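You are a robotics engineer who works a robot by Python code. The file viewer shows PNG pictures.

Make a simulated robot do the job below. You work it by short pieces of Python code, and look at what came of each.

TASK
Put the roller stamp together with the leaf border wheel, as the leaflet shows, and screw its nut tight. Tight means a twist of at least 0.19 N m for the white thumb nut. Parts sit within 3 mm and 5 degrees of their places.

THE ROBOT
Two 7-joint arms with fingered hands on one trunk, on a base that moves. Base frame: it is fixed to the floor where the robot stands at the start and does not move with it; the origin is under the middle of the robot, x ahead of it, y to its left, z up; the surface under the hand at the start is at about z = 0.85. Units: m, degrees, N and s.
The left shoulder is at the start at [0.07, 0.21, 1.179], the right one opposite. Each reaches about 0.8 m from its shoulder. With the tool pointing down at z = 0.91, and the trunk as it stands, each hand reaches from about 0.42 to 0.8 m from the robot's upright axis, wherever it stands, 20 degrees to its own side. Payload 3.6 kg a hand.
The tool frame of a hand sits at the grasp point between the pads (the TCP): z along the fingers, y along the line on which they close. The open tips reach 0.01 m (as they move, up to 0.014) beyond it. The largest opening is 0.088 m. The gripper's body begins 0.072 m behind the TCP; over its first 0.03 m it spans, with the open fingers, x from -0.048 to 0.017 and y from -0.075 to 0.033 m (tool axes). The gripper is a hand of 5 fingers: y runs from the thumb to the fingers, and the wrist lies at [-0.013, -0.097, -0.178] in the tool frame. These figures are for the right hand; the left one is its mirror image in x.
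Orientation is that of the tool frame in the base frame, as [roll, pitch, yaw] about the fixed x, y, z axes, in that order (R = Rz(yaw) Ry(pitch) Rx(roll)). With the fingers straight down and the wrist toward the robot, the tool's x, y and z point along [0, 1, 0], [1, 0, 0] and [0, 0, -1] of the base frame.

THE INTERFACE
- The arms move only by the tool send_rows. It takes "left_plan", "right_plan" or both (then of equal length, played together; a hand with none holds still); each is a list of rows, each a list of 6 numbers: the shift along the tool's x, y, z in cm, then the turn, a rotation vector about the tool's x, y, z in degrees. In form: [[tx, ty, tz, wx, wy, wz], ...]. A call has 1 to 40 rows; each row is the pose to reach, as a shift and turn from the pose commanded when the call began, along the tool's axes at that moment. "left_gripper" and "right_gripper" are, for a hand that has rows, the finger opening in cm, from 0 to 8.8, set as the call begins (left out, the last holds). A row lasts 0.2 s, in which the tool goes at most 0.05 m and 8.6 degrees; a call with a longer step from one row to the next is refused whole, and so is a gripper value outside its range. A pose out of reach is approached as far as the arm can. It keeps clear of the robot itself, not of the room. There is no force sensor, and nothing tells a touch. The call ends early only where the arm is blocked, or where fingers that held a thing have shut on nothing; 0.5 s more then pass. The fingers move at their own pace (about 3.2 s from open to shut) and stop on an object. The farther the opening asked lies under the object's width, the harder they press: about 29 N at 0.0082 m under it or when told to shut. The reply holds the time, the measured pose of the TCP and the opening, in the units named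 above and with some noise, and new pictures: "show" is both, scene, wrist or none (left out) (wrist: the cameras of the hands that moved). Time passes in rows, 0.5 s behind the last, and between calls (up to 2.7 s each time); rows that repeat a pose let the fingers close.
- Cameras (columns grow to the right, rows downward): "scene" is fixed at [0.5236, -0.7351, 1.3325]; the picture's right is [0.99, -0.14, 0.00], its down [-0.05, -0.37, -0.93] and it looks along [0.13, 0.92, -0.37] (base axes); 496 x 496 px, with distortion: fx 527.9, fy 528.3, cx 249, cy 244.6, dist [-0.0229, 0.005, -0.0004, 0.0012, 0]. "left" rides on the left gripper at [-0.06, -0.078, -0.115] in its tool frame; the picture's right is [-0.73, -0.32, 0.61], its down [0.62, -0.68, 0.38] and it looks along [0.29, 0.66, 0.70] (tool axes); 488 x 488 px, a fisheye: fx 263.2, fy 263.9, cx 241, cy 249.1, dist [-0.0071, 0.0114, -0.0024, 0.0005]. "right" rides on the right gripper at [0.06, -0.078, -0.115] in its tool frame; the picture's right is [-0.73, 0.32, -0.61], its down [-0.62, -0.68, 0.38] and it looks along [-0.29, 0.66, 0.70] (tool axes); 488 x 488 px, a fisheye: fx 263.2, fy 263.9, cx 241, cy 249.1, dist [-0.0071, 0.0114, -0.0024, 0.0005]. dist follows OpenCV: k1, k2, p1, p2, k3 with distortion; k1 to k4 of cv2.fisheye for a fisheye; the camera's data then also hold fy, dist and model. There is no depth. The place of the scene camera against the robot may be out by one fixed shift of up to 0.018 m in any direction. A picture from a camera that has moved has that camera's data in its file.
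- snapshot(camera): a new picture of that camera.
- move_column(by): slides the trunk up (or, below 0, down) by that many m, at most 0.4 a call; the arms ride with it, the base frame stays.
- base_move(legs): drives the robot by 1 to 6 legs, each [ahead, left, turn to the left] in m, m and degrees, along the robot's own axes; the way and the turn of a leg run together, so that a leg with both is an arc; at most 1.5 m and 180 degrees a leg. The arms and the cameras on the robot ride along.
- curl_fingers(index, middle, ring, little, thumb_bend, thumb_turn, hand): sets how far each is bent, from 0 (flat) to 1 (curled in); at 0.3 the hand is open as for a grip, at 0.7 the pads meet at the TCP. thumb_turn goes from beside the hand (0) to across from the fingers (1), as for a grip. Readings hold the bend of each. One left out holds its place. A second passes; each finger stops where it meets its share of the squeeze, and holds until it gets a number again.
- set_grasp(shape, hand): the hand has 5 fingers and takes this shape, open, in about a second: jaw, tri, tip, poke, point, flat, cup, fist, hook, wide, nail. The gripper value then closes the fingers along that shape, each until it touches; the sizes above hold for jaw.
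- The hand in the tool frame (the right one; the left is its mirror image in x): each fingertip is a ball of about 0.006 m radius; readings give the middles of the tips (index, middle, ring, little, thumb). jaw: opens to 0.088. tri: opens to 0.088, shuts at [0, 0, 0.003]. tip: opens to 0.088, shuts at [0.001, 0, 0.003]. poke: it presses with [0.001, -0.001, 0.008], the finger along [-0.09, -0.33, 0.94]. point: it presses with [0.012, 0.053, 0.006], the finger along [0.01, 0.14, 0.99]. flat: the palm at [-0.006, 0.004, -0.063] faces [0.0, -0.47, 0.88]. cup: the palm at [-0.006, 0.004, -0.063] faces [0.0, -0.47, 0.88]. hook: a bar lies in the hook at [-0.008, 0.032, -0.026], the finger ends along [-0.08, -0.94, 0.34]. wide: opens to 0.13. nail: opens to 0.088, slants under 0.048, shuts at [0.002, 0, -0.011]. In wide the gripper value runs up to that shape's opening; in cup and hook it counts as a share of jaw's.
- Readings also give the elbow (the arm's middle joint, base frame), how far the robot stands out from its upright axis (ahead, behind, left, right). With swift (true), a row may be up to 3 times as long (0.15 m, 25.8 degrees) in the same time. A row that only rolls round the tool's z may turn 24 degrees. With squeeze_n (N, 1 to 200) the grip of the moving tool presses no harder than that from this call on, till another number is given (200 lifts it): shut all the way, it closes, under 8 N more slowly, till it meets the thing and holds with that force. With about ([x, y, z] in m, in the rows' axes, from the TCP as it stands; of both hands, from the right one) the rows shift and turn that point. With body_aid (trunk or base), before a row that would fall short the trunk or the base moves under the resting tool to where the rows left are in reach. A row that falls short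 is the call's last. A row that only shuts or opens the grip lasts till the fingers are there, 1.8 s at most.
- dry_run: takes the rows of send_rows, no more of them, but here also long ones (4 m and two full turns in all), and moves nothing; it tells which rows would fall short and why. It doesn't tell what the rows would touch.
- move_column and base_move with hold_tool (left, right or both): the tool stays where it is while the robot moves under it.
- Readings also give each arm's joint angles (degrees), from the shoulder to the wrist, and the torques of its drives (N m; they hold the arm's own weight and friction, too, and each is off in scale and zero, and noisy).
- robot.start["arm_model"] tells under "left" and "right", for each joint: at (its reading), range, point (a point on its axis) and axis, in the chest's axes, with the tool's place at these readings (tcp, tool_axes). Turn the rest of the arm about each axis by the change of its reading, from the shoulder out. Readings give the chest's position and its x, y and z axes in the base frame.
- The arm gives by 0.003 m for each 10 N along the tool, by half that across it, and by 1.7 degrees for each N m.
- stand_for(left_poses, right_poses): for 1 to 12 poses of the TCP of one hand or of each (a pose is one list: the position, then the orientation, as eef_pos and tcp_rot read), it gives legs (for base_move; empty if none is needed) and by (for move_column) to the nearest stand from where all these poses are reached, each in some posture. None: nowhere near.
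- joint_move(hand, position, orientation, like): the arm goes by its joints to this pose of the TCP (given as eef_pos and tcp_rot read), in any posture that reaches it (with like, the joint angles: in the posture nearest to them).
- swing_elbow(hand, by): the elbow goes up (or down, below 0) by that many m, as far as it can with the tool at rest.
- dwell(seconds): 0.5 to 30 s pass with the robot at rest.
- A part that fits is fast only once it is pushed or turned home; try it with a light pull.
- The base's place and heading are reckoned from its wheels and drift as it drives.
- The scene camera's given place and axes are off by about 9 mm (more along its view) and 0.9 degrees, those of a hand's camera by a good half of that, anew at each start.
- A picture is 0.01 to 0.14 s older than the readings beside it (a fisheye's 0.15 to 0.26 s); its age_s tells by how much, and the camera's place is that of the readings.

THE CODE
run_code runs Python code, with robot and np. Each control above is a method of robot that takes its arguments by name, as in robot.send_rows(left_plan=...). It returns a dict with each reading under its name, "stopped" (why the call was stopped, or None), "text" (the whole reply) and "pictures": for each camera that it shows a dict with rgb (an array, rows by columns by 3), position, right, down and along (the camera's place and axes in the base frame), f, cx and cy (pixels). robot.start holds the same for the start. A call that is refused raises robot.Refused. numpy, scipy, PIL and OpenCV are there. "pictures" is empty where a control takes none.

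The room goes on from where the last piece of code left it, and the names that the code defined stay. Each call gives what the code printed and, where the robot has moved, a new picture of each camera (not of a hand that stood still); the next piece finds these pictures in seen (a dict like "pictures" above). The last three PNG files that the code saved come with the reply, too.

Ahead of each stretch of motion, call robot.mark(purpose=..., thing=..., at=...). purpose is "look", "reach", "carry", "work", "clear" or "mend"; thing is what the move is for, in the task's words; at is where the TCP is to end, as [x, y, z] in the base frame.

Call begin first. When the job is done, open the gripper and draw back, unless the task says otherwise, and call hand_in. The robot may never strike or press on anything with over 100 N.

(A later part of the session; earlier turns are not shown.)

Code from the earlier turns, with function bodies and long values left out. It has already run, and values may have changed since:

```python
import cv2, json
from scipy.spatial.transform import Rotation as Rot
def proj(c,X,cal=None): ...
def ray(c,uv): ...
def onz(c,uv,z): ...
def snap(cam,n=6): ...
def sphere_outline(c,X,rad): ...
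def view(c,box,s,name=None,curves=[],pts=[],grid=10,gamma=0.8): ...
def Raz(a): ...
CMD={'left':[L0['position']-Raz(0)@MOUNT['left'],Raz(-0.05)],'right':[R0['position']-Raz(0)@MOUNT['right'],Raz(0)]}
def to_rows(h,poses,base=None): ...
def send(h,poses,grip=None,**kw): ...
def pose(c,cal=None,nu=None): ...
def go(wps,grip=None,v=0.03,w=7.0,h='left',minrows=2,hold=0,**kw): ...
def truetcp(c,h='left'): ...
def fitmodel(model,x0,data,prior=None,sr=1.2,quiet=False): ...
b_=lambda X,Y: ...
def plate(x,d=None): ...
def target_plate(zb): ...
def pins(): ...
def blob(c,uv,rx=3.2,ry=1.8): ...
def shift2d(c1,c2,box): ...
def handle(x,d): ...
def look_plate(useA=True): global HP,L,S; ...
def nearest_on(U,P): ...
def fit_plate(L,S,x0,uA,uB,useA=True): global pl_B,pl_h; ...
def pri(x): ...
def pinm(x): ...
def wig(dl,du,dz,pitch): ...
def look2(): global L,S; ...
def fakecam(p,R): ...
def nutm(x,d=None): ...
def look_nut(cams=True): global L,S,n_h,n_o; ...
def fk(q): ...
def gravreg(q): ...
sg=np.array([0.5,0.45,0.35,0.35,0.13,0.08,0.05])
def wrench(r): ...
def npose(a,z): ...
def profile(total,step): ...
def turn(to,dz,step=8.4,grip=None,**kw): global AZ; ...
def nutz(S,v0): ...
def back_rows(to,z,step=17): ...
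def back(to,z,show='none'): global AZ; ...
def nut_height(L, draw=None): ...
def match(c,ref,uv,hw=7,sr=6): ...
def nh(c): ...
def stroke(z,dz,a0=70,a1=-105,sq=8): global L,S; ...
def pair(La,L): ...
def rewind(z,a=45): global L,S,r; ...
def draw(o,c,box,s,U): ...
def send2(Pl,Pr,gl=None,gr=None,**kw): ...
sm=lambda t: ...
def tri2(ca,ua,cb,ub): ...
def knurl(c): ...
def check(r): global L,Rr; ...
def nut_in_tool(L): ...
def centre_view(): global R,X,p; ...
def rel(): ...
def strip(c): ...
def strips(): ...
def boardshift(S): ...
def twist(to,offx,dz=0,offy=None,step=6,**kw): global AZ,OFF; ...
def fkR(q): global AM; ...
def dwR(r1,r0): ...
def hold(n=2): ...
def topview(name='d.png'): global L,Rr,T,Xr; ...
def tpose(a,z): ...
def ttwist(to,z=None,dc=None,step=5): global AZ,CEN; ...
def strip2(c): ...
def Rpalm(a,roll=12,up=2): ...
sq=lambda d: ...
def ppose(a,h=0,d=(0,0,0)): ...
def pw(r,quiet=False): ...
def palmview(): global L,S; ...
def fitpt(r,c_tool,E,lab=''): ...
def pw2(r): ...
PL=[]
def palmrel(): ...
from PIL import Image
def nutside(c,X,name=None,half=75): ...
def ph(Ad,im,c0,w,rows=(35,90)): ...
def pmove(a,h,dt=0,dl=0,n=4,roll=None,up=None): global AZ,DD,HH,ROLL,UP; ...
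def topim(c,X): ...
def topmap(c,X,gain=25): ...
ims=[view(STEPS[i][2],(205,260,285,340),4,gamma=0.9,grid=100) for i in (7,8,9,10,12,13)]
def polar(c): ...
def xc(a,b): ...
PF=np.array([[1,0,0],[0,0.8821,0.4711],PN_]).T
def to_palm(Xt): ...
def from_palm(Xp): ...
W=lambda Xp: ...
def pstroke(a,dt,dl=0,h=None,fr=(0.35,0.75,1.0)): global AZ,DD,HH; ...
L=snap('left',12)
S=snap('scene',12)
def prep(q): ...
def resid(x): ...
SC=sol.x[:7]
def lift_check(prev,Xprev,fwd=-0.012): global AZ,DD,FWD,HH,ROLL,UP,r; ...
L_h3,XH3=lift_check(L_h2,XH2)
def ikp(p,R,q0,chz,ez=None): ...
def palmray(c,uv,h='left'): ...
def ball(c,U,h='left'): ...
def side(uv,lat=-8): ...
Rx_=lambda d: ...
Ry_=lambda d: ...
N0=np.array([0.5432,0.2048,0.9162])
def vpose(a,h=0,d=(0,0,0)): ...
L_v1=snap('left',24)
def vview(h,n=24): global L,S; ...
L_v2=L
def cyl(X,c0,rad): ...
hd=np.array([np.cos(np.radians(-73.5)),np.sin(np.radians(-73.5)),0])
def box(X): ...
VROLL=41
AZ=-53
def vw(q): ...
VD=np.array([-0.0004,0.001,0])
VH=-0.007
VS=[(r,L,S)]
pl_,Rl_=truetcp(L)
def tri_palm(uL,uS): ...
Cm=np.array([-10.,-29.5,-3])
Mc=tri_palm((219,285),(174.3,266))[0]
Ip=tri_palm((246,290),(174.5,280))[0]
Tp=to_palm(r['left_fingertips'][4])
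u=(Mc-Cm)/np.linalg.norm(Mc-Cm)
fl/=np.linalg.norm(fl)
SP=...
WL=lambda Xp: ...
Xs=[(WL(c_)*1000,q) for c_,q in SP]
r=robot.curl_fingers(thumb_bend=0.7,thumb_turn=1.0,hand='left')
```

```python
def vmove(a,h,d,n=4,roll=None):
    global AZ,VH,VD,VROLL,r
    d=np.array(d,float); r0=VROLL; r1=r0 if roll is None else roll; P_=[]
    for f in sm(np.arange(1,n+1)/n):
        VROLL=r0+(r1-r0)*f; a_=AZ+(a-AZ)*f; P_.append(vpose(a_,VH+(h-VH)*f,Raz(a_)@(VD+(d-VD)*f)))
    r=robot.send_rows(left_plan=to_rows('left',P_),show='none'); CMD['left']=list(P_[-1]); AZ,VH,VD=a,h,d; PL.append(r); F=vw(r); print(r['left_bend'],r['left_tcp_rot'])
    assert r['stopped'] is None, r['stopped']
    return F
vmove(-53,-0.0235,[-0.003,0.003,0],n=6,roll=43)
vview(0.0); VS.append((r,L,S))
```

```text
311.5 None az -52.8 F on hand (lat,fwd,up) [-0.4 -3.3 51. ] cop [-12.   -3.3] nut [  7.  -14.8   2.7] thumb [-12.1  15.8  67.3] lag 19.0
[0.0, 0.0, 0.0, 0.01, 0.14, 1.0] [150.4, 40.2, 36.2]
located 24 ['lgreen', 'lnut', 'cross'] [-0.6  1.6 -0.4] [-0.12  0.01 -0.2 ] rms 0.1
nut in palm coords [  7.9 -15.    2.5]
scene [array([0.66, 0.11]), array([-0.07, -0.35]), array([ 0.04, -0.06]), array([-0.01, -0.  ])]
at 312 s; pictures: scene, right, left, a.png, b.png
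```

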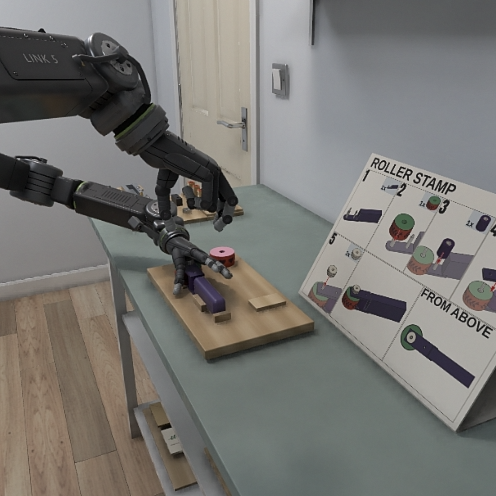

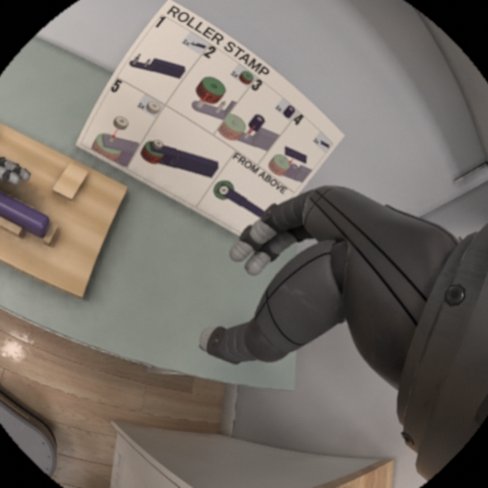

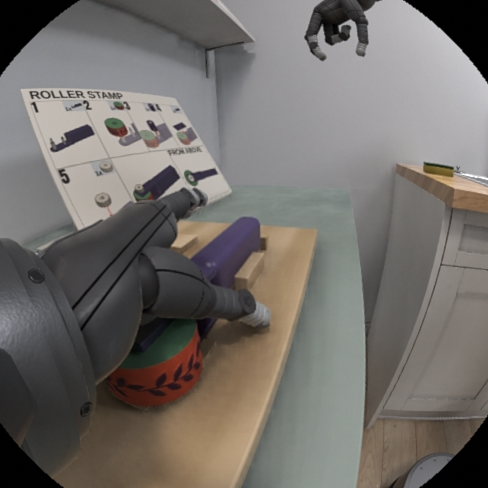

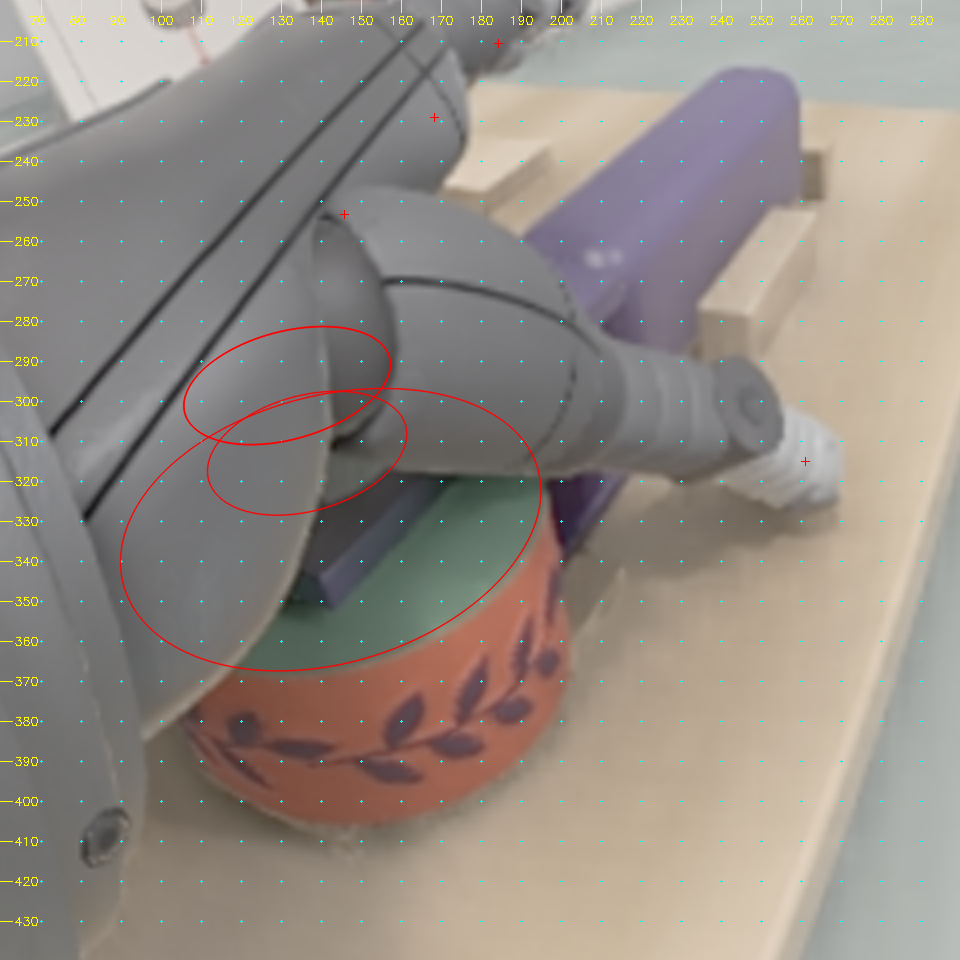

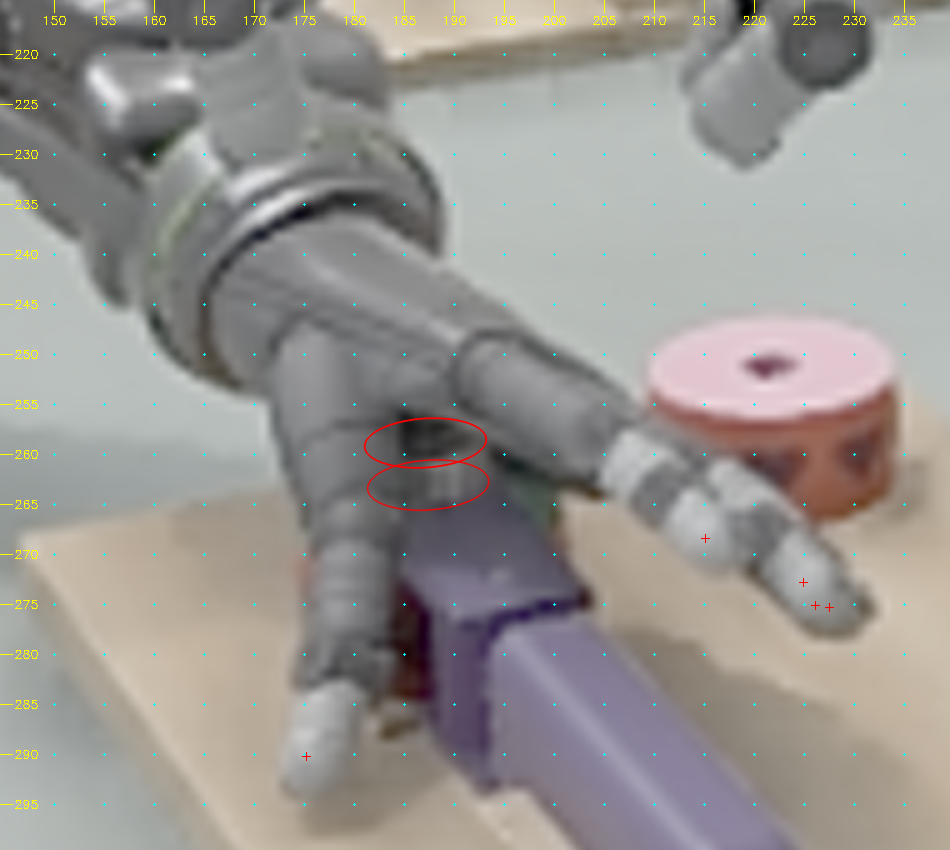

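```python
pl_,Rl_=truetcp(L); WL=lambda Xp: pl_+from_palm(Xp)@Rl_.T
print('mcp',tri_palm((193,299),(179.3,267)),'ip',tri_palm((240,305),(179.5,280.5)),'tip',tri_palm((258,314),(176.3,289)))
Cm=np.array([-10.,-29.5,-3]); t_,v_=palmray(L,(193,299)); 
ss=np.arange(80,140,0.25); Mc=t_+v_*ss[np.argmin(np.abs(np.linalg.norm(t_+v_*ss[:,None]-Cm,axis=1)-37.5)+(ss<100)*50)]; print('mcp by length',Mc)
Ip=tri_palm((240,305),(179.5,280.5))[0]; Tp=to_palm(r['left_fingertips'][4])
u=(Mc-Cm)/np.linalg.norm(Mc-Cm); fl=np.array([0,1,0])-u*u[1]; fl/=np.linalg.norm(fl)
SP=[(Cm,10)]+[(Cm+u*s_+fl*o,q) for s_,o,q in [(8,0,10.5),(12,0,10.8),(16,0,10.8),(20,0,10.6),(24,0,10.2),(28,0,9.6),(32,0,8.8),(12,4,10.5),(16,4.5,10.5),(20,4.5,10.5),(24,3.5,10)]]+[(Mc,8.4)]+[(Mc+(Ip-Mc)*f,7.2) for f in np.linspace(0.2,1,9)]+[(Ip+(Tp-Ip)*f,7) for f in (0.5,1)]
Xs=[(WL(c_)*1000,q) for c_,q in SP]
print('nut',np.round([cyl(X,N0*1000,11.8)[0]-q for X,q in Xs],1)); print('plate',np.round([box(X)-q for X,q in Xs],1));print('wheel',np.round([cyl(X,N0*1000-[0,0,17.7],26)[0]-q for X,q in Xs],1),'board',min(X[2]-q-867.4 for X,q in Xs))
Mp=plate(np.r_[N0[:2]+0.0206*hd[:2],0.9045,0,0,np.radians(106.5)])
view(L,(110,250,280,380),6,'a.png',[sphere_outline(L,WL(c_),q/1000) for c_,q in SP[::3]]+[Mp['top']],gamma=0.45,grid=10)
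view(S,(160,240,215,300),15,'b.png',[],gamma=0.4,grid=5)
e,J,B,rad=prep(r); print(e.round(2)); f=Raz(-53); print((J[3:].T@f).round(2)); print((J[:3].T@f).round(3))
```

```text
mcp (array([-7.4, -8.4, 24.5]), np.float64(0.0)) ip (array([-11. ,  10.5,  51. ]), np.float64(0.0037)) tip (array([-11.6,  15.3,  65.4]), np.float64(0.0008))
mcp by length [-5.6151 -5.6751 25.5134]
nut [ 6.7  0.8 -1.7 -3.4 -3.6 -2.2  0.2  3.1 -0.2 -2.1 -3.4 -2.6  6.7 12.9 15.5 18.1 20.6 23.2 25.8 28.4 31.  33.6 40.1 46.4]
plate [17.3 11.7  8.9  6.5  4.3  2.4  0.9 -0.1 11.3  9.   6.5  4.  -1.2  2.   3.3  4.7  6.   7.4  8.7 10.1 11.4 12.8 17.3 21.7]
wheel [23.2 17.5 14.6 12.1  9.7  7.5  5.5  3.8 17.2 14.9 12.3  9.7  0.7  1.2  2.4  4.2  6.5  9.  11.6 14.2 16.8 19.4 25.9 32.2] board 5.931366187909703
[-21.66  -0.56 -18.33  -8.55  -5.3    0.11  -0.43]
[[-0.6   0.8   0.  ]
 [ 0.58  0.44 -0.68]
 [-0.81  0.34 -0.48]
 [-0.49  0.06  0.87]
 [-0.45 -0.87 -0.19]
 [-0.13  0.28 -0.95]
 [ 0.27 -0.91 -0.3 ]]
[[ 0.207  0.156 -0.477]
 [ 0.313 -0.409  0.003]
 [ 0.226  0.03  -0.364]
 [-0.314  0.158 -0.186]
 [-0.011  0.025 -0.088]
 [ 0.134  0.038 -0.007]
 [ 0.002 -0.001  0.003]]
at 312 s; pictures: a.png, b.png
```

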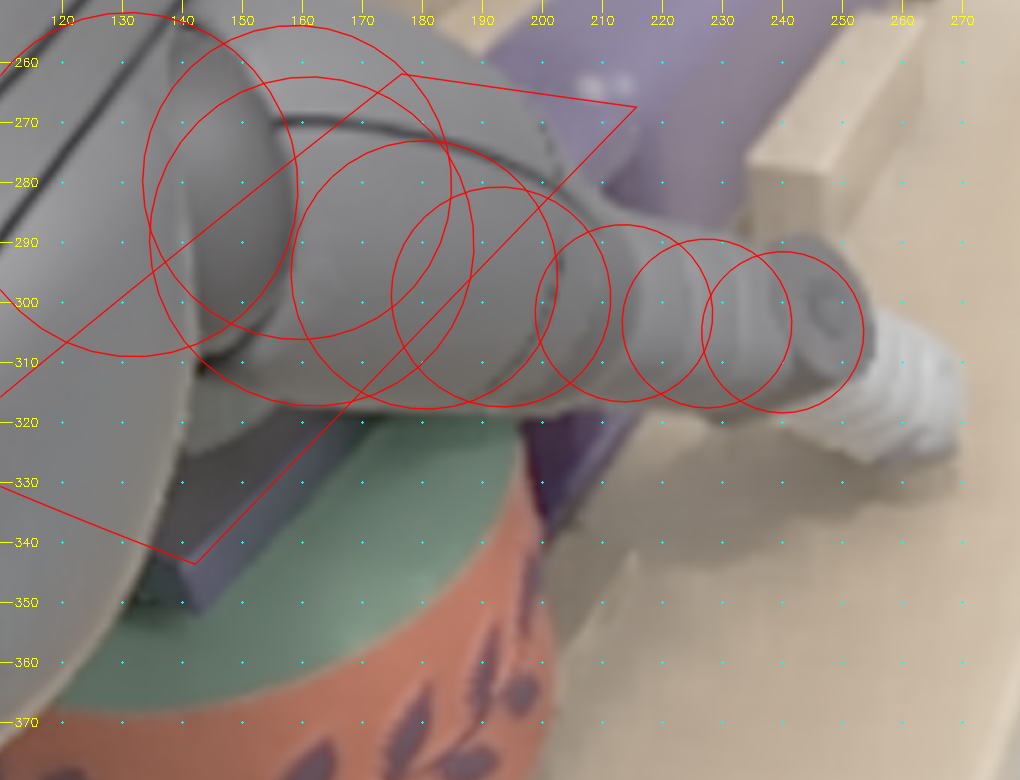

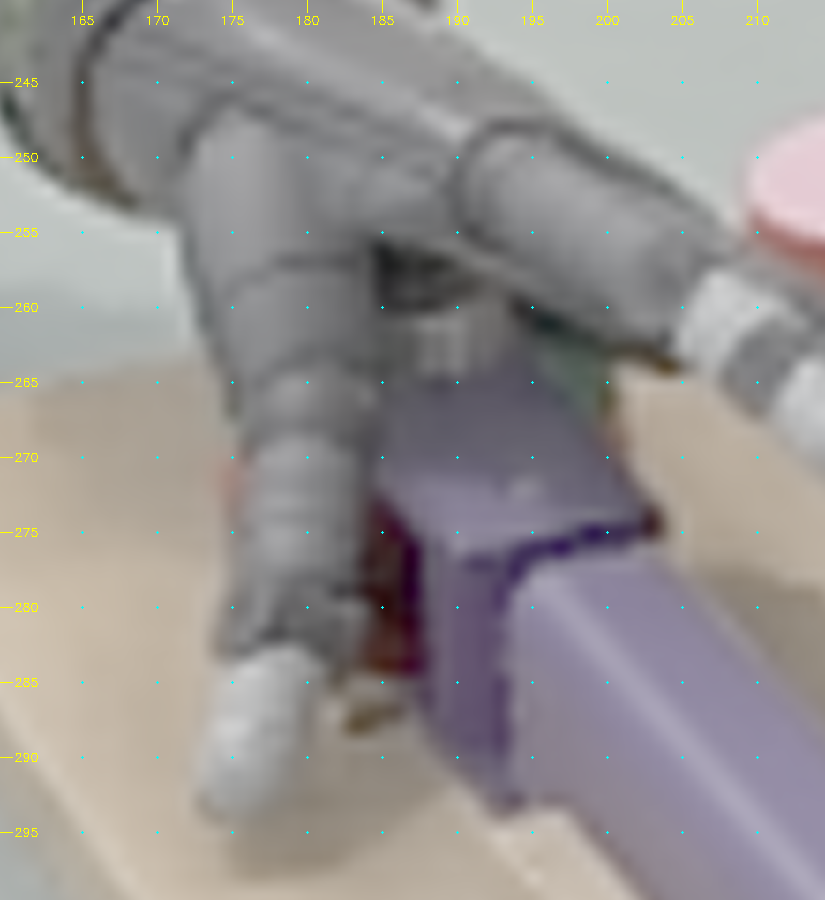

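```python
vmove(-61,-0.0235,[-0.0035,0.0035,0],n=4,roll=49)
vview(0.0); VS.append((r,L,S))
```

```text
312.8 None az -60.0 F on hand (lat,fwd,up) [ 3.2 -0.8 44.7] cop [-0.1 -6.4] nut [  8.  -17.8   1.6] thumb [-10.   12.9  68.7] lag 17.2
[0.0, 0.0, 0.0, 0.01, 0.11, 1.0] [151.0, 45.0, 29.4]
located 22 ['lgreen', 'lnut', 'cross'] [-0.1  0.7  0.1] [ 0.03 -0.06  0.32] rms 0.05
nut in palm coords [  6.3 -16.1   2.5]
scene [array([0.51, 0.13]), array([-0.89, -0.15]), array([ 0.05, -0.05]), array([-0.02,  0.01])]
at 313 s; pictures: scene, left, a.png, b.png
```

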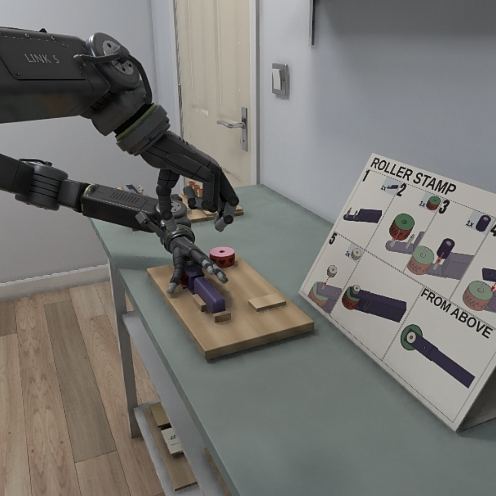

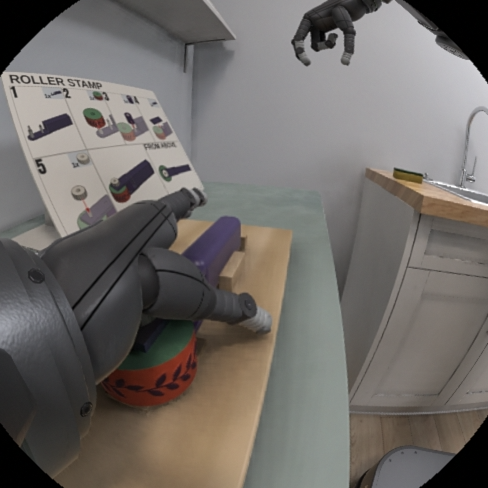

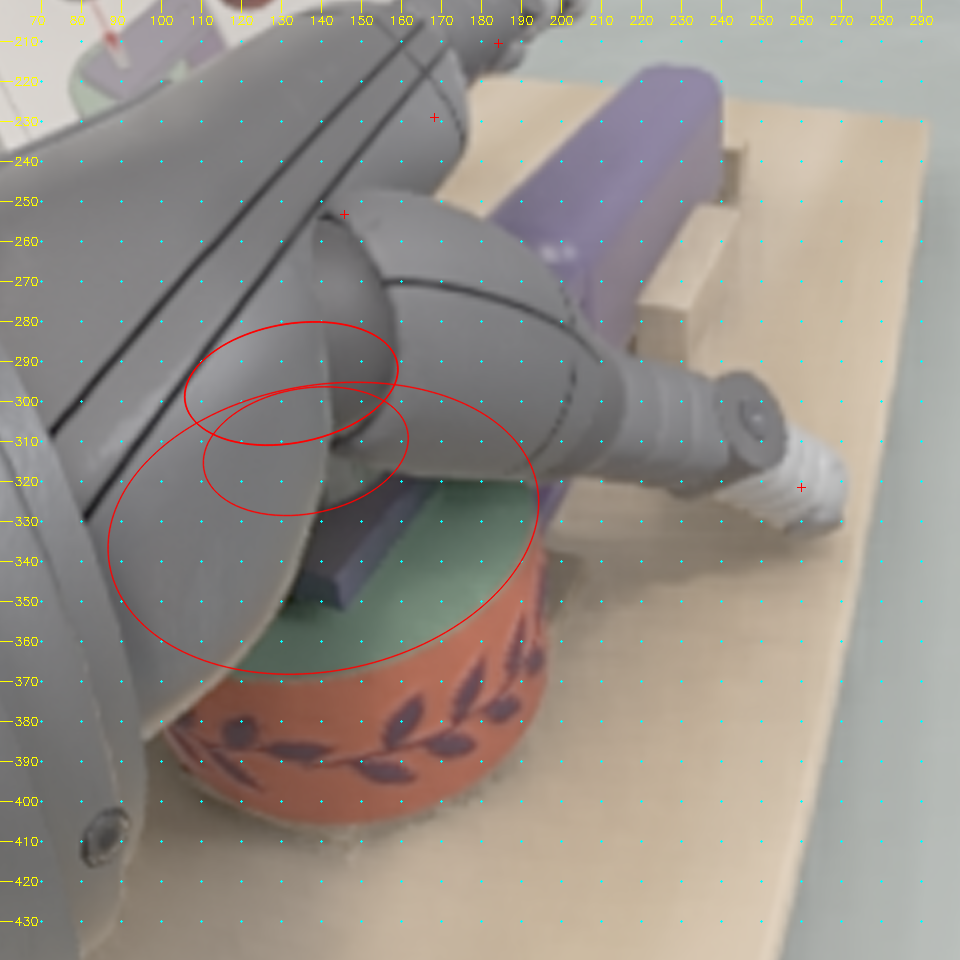

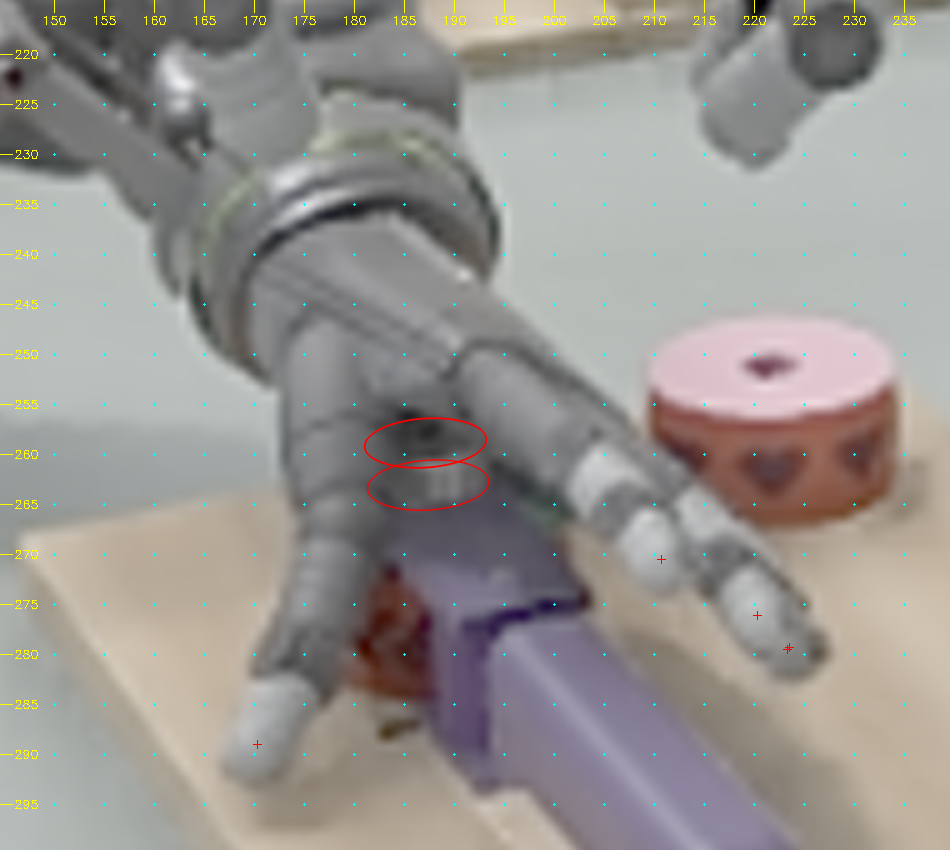

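```python
vmove(-68,-0.0265,[-0.0035,0.004,0],n=3,roll=50)
L=snap('left',32); VS.append((r,L,None))
vmove(-75,-0.0265,[-0.0035,0.004,0],n=3)
vview(0.0,32); VS.append((r,L,S))
ims=[]
for q,c,_ in VS[2:]:
    a=cv2.resize(c['rgb'][303:333,135:165].astype(float),(300,300),interpolation=cv2.INTER_CUBIC); m=np.median(a[120:190,80:150]); ims.append(np.clip((a/m-1)*300+140,0,255).astype(np.uint8))
Image.fromarray(np.concatenate(ims,1)).save('c.png')
```

```text
314.1 stopped in row 3 (left hand): the arm was blocked; the commanded pose is now the measured one az -65.3 F on hand (lat,fwd,up) [-7.7 -1.7 12.3] cop [-9.4 -3.3] nut [  7.1 -18.8   5.5] thumb [-9.6 10.2 70.4] lag 20.9
[0.0, 0.0, 0.0, 0.01, 0.11, 1.0] [153.5, 43.9, 25.8]
Traceback (most recent call last):
  File "code166", line 1, in <module>
    vmove(-68,-0.0265,[-0.0035,0.004,0],n=3,roll=50)
    ~~~~~^^^^^^^^^^^^^^^^^^^^^^^^^^^^^^^^^^^^^^^^^^^
  File "code163", line 7, in vmove
    assert r['stopped'] is None, r['stopped']
           ^^^^^^^^^^^^^^^^^^^^
AssertionError: stopped in row 3 (left hand): the arm was blocked; the commanded pose is now the measured one
at 314 s; pictures: scene, right, left
```

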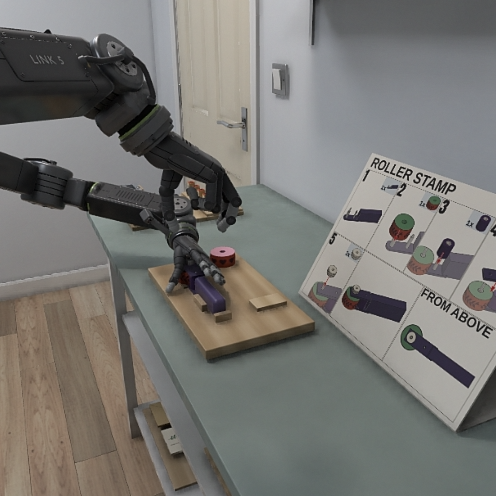

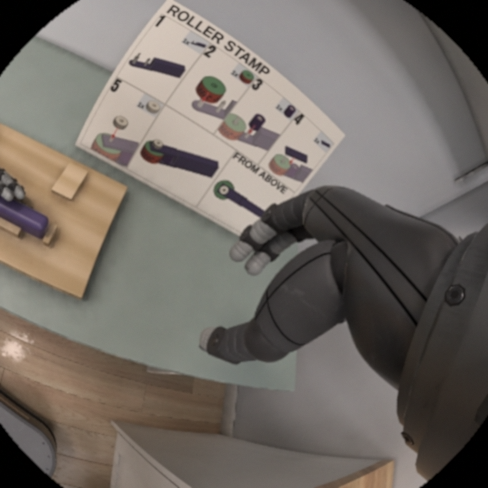

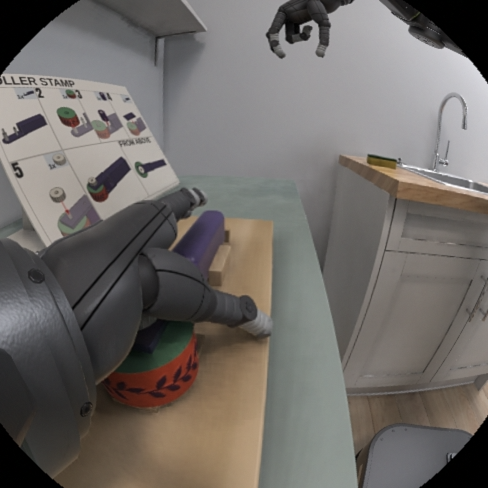

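```python
vview(0.0,32); VS.append((r,L,S)); boardshift(S)
ims=[]
for q,c,_ in VS[1:]:
    a=cv2.resize(c['rgb'][303:333,135:165].astype(float),(250,250),interpolation=cv2.INTER_CUBIC); m=np.median(a[100:160,70:120]); ims.append(np.clip((a/m-1)*300+140,0,255).astype(np.uint8))
Image.fromarray(np.concatenate(ims,1)).save('c.png'); print(r['left_joint angles'],r['left_joint torques'],r['chest position'],r['chest axes'][2])
```

```text
located 21 ['lgreen', 'lnut', 'cross'] [-1.3  0.8 -0.6] [ 0.23  0.27 -0.81] rms 0.08
nut in palm coords [  6.3 -17.4   3. ]
scene [array([ 1.04, -0.01]), array([-0.4 , -0.99]), array([ 0.8 , -0.24]), array([ 0.73, -0.05])]
b_mm [-5.  -1.5] 0.99 [-7.4  5.4  0. ]
b_pm [-6.   -1.75] 0.99 [-8.5  7.3  0. ]
k2 [-5.5 -1.5] 0.99 [-8.7  6.9  0. ]
[46.4, 44.7, -57.0, 71.4, 135.8, -61.3, -43.9] [8.81, 4.17, 2.78, -1.36, -1.08, 1.04, -0.22] [0.0008, 0.0009, 1.1742] [0.0008, 0.0, 1.0]
at 314 s; pictures: a.png, b.png, c.png
```

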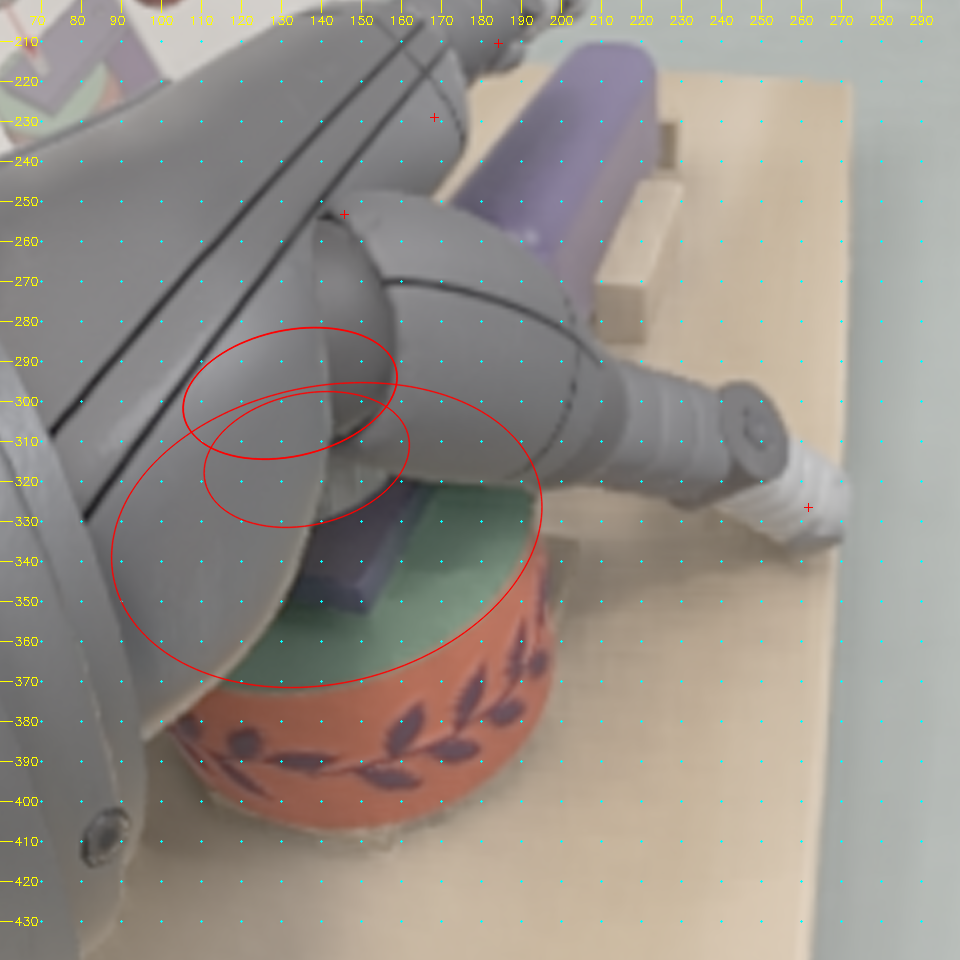

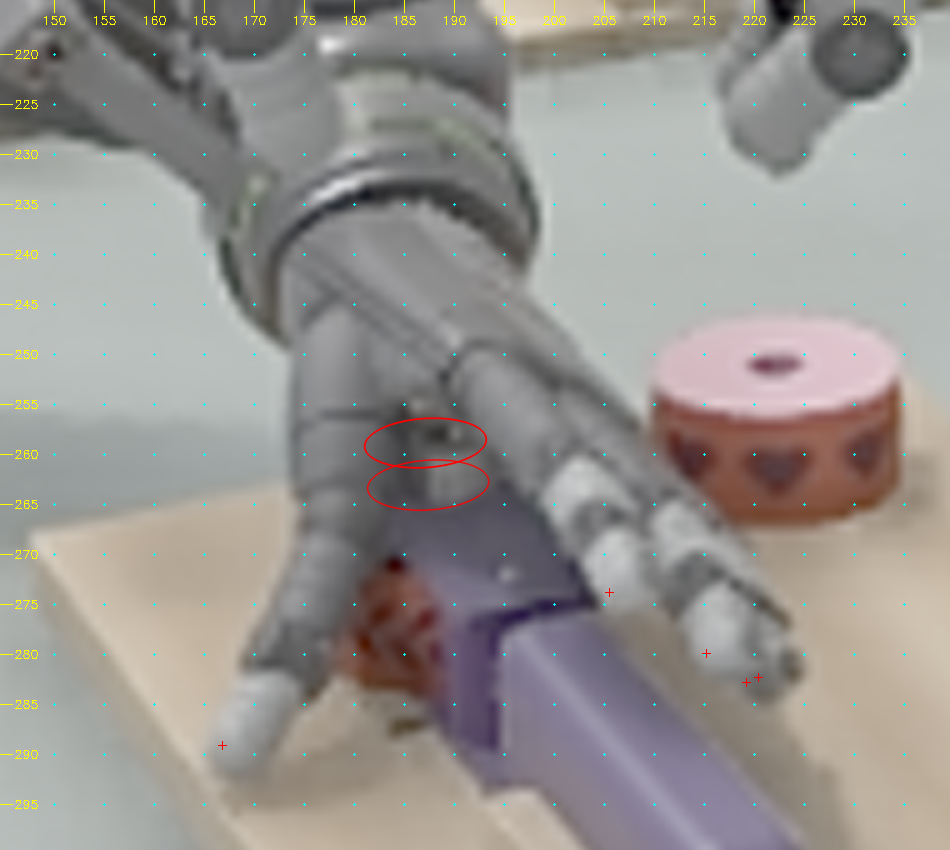

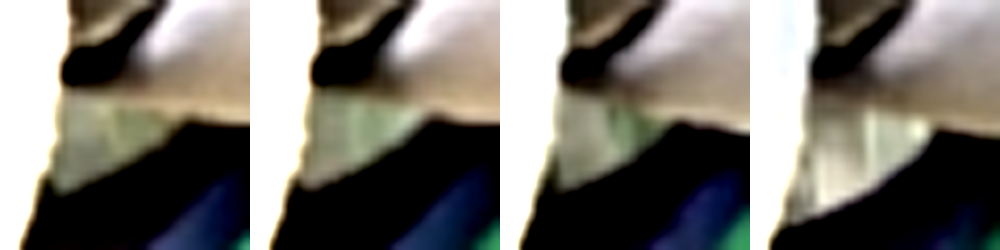

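```python
Rm=Rot.from_euler('xyz',r['left_tcp_rot'],degrees=True).as_matrix(); pm=np.array(r['left_eef_pos'])
CMD['left']=[pm+Raz(-65)@np.array([7.7,1.7,12.3])/2600,Rm]; N0=N0+[0.0013,0.0003,0]
VROLL=45; NP=np.array([8.,-20,6]); tgt=vpose(-52,0.026); NP=np.array([7.5,-15,4.5])
robot.mark(purpose='clear',thing='white thumb nut',at=[float(v) for v in tgt[0]])
r=go([(pm+[0,0,0.003],Rm),(pm+[0,0,0.012],Rm),tgt],v=0.012,show='none'); vw(r)
vview(0.026,48); L_v3=L; r_v3=r
def hole(c,ref,Xref,u0):
    u,sc=match(c,ref,u0,9,22); return onz(c,proj(ref,Xref)[0]+u-u0,0.9162),u,sc
XV1=onz(L_v1,(142.8,350.7),0.9162); XV2=hole(L_v2,L_v1,XV1,(143,351))[0]; XV3,u,sc=hole(L_v3,L_v1,XV1,(143,351)); print(XV1,XV2,XV3,u,sc)
Image.fromarray(np.r_[nutside(L_h3,XH3)[2],nutside(L_v1,XV1)[2],nutside(L_v2,XV2)[2],nutside(L_v3,XV3)[2]]).save('c.png')
for cc,XX in ((L_h3,XH3),(L_v1,XV1),(L_v2,XV2),(L_v3,XV3)):
    Ad,im,g=nutside(cc,XX); print([tuple(map(float,ph(Ad,im,c0,12))) for c0 in (120,135,150,165,180,195)])
```

```text
t 315.9 stopped None cmd [0.5373 0.1392 0.9182] pos [0.5359, 0.14, 0.9199] [146.5, 46.9, 34.1] w 0.0883
   tips [[-0.01, 0.0809, -0.02], [0.0091, 0.0889, -0.0171], [0.0274, 0.0821, -0.021], [0.0452, 0.0642, -0.0306], [0.0066, -0.0179, 0.0054]] bend [0.0, 0.0, 0.0, 0.01, 0.32, 1.0]
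   tq [11.0, 4.73, 5.74, 2.64, 0.44, 0.19, -0.06] q [40.5, 49.5, -51.6, 83.1, 138.6, -45.6, -37.3]
315.9 None az -52.0 F on hand (lat,fwd,up) [-0.3  0.6 -0.3] cop [  7.2 -16.2] nut [ 26.5 -20.   23.7] thumb [ 0.6 12.9 70.7] lag 2.3
located 22 ['junc', 'lgreen', 'cross'] [-1.   1.8 -0.7] [-0.    0.33 -0.74] rms 0.14
nut in palm coords [ 25.9 -17.8  21.7]
scene [array([ 0.78, -0.17]), array([ 1.26, -0.58]), array([ 0.79, -0.22]), array([ 0.78, -0.07])]
[0.5425 0.2051 0.9162] [0.5426 0.2051 0.9162] [0.5397 0.2122 0.9162] [135.   355.25] 0.5307241
[(15.5, 135.0), (0.7, 361.0), (0.6, 489.0), (0.3, 351.0), (1.7, 216.0), (4.9, 130.0)]
[(14.8, 130.0), (15.8, 269.0), (0.1, 348.0), (0.5, 312.0), (1.7, 153.0), (4.3, 121.0)]
[(14.8, 151.0), (15.8, 300.0), (0.1, 380.0), (0.5, 349.0), (1.4, 188.0), (4.1, 118.0)]
[(4.0, 15.0), (10.0, 22.0), (15.6, 7.0), (3.7, 6.0), (8.1, 20.0), (7.8, 98.0)]
at 316 s; pictures: scene, left, a.png, b.png, c.png
```

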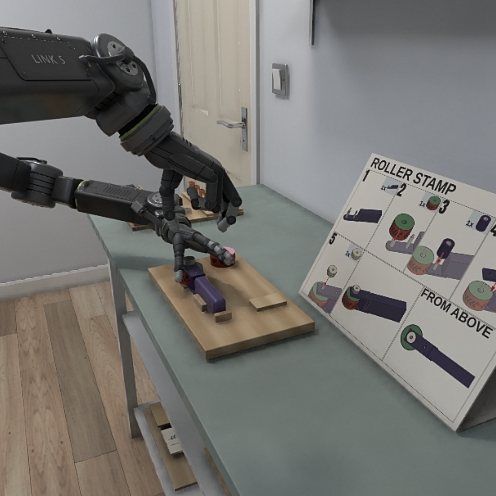

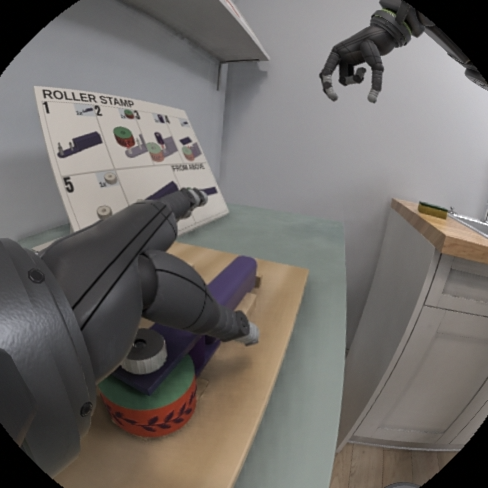

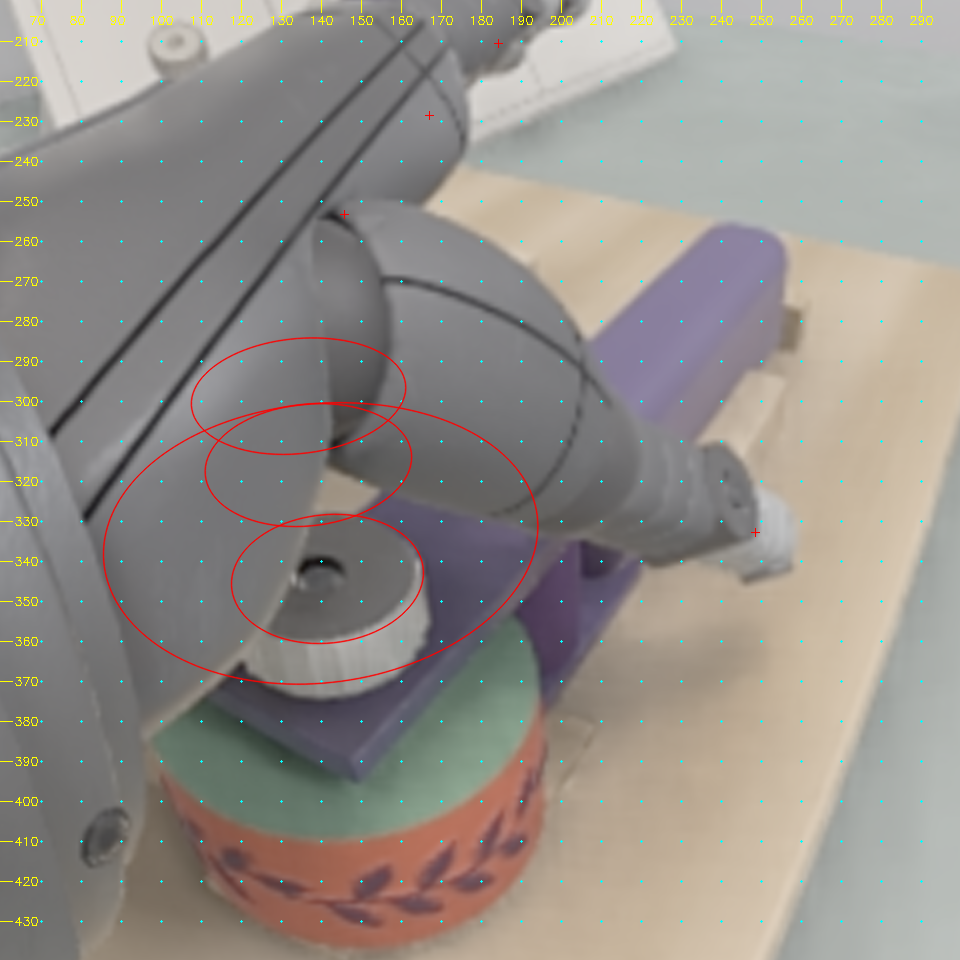

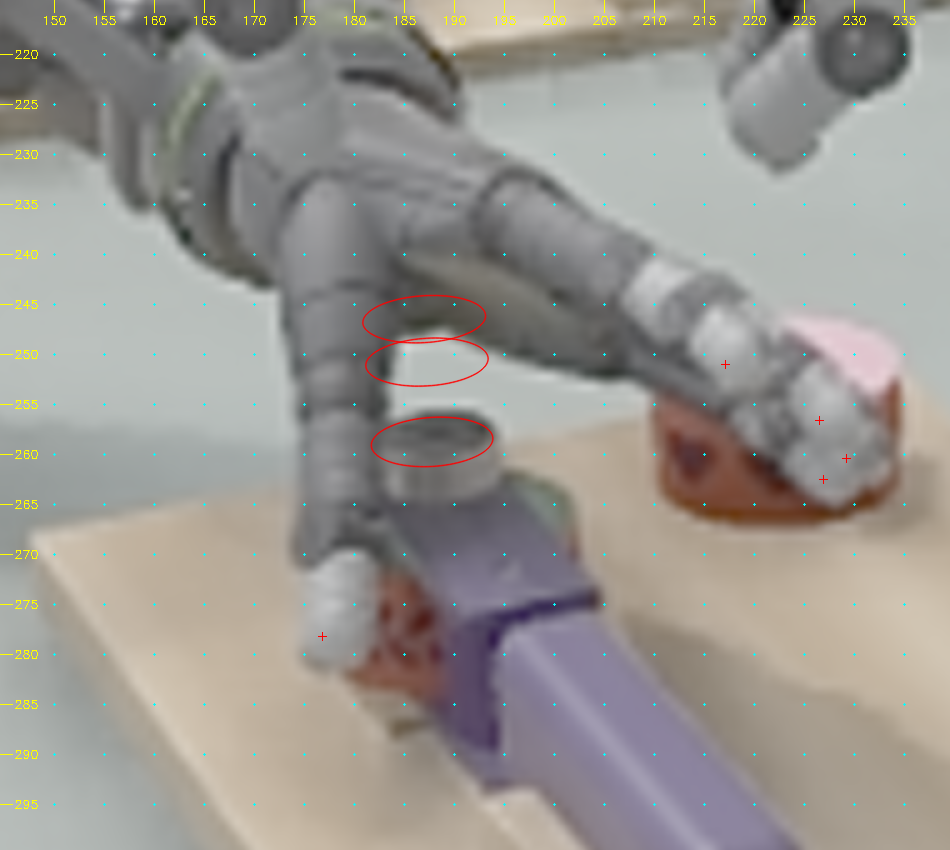

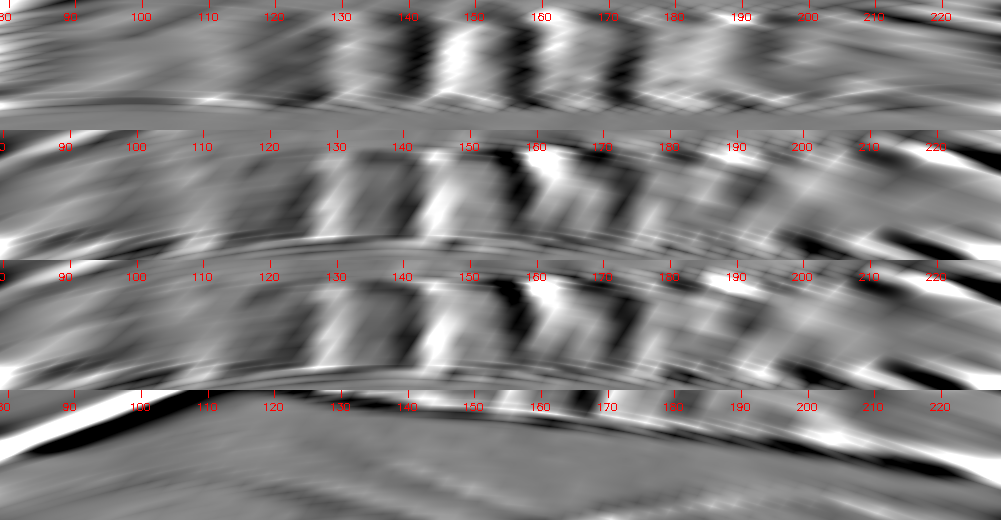

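```python
def nutfit(c,u0):
    X=onz(c,u0,0.9162); cam=pose(c)[1]; a0=np.arctan2(*(cam-X)[1::-1])
    def model(x):
        M=nutm(np.r_[x,0,0],[0.0121,0.0032,0.0092]); return M
    x=X.copy()
    for it in range(3):
        A=a0+np.radians(np.arange(-40,76,5)); Ub=proj(c,x+np.c_[0.0121*np.cos(A),0.0121*np.sin(A),-0.0092+0*A])
        hs=np.linspace(0.001,0.008,6); A2=a0+np.radians(83)+0*hs; Us=proj(c,x+np.c_[0.0121*np.cos(A2),0.0121*np.sin(A2),-hs])
        A3=a0+np.radians(np.arange(90,250,20)); Uh=proj(c,x+np.c_[0.0032*np.cos(A3),0.0032*np.sin(A3),0*A3])
        x=fitmodel(model,x,[(c,'hull',np.r_[Ub,Us])],lambda y:np.r_[(y[2]-0.9162)/0.001],sr=1.5,quiet=it<2)
    return x,model(x)
XV1,M1=nutfit(L_v1,(143.5,351)); XV3,M3=nutfit(L_v3,(140,343.5))
Image.fromarray(np.concatenate([view(L_v1,(112,325,176,390),8,None,[M1['hull'],M1['hole']]),view(L_v3,(109,318,173,383),8,None,[M3['hull'],M3['hole']])],1)).save('a.png')
Image.fromarray(np.r_[nutside(L_v1,XV1)[2],nutside(L_v3,XV3)[2]]).save('b.png')
for cc,XX in ((L_v1,XV1),(L_v3,XV3)):
    Ad,im,g=nutside(cc,XX); print([tuple(map(float,ph(Ad,im,c0,12))) for c0 in (120,135,150,165,180,195)])
```

```text
fit [0.5399 0.2063 0.9197] sd [0.0008 0.0005 0.0011] rms px 0.27
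fit [0.5429 0.207  0.9194] sd [0.0008 0.0005 0.0011] rms px 0.27
[(15.2, 133.0), (16.0, 266.0), (16.1, 365.0), (15.9, 328.0), (0.7, 143.0), (2.8, 124.0)]
[(9.3, 173.0), (9.6, 338.0), (10.0, 369.0), (10.4, 215.0), (14.8, 64.0), (14.3, 12.0)]
at 316 s; pictures: a.png, b.png
```

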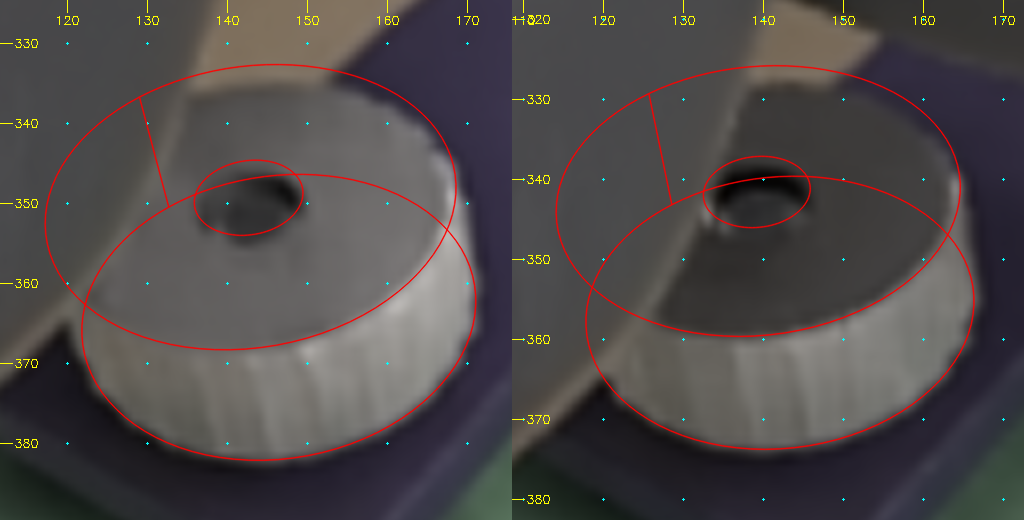

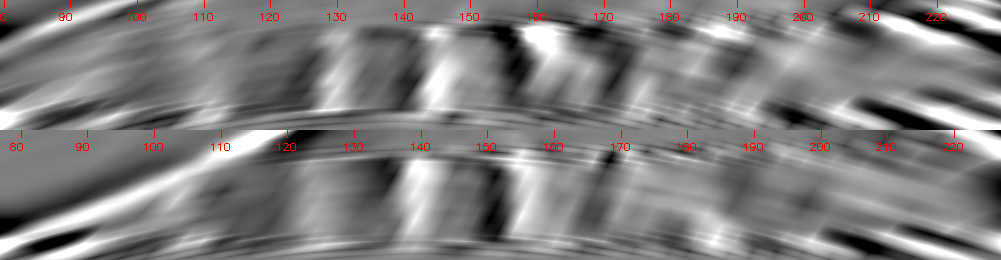

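```python
robot.mark(purpose='reach',thing='white thumb nut',at=[float(v) for v in vpose(-57,0)[0]])
r=robot.curl_fingers(thumb_bend=0.68,thumb_turn=0.97,hand='left'); print(r['left_bend']); vw(r)
vview(0.026,32); L_v4=L
NP=np.array([8.,-20,6]); VROLL=45; pc,Rc=vpose(-52,0.026,(-0.0013,-0.0003,0)); NP=np.array([7.5,-15,4.5])
p1,R1=truetcp(L_v1); p4,R4=truetcp(L_v4); old=CMD['left']
CMD['left']=[p4+pc-p1,Rc@R1.T@R4]; print('cmd change',((CMD['left'][0]-old[0])*1000).round(1),np.degrees(Rot.from_matrix(CMD['left'][1]@old[1].T).as_rotvec()).round(2),'vs reading',((CMD['left'][0]-r['left_eef_pos'])*1000).round(1),Rot.from_matrix(CMD['left'][1]).as_euler('xyz',degrees=True).round(1),r['left_tcp_rot'],r['robot x, y, heading'])
```

```text
[0.0, 0.0, 0.0, 0.01, 0.32, 1.0]
317.0 None az -52.0 F on hand (lat,fwd,up) [ 0.  -0.2 -0.5] cop [ 2.3 45.7] nut [ 26.7 -20.1  23.5] thumb [-8.2 14.  70.6] lag 2.4
located 21 ['junc', 'lgreen', 'cross'] [-0.7  1.5 -0.6] [-0.02  0.19  0.01] rms 0.09
nut in palm coords [ 25.4 -18.   22.8]
scene [array([ 0.78, -0.16]), array([ 1.08, -0.88]), array([ 0.79, -0.21]), array([ 0.78, -0.07])]
cmd change [-1.9  2.1  1.3] [-1.97  1.36 -0.24] vs reading [-0.5  1.6 -0.5] [146.4  47.2  33.9] [146.5, 46.9, 34.1] [0.0001, -0.0029, -0.1]
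at 317 s; pictures: scene, a.png, b.png
```

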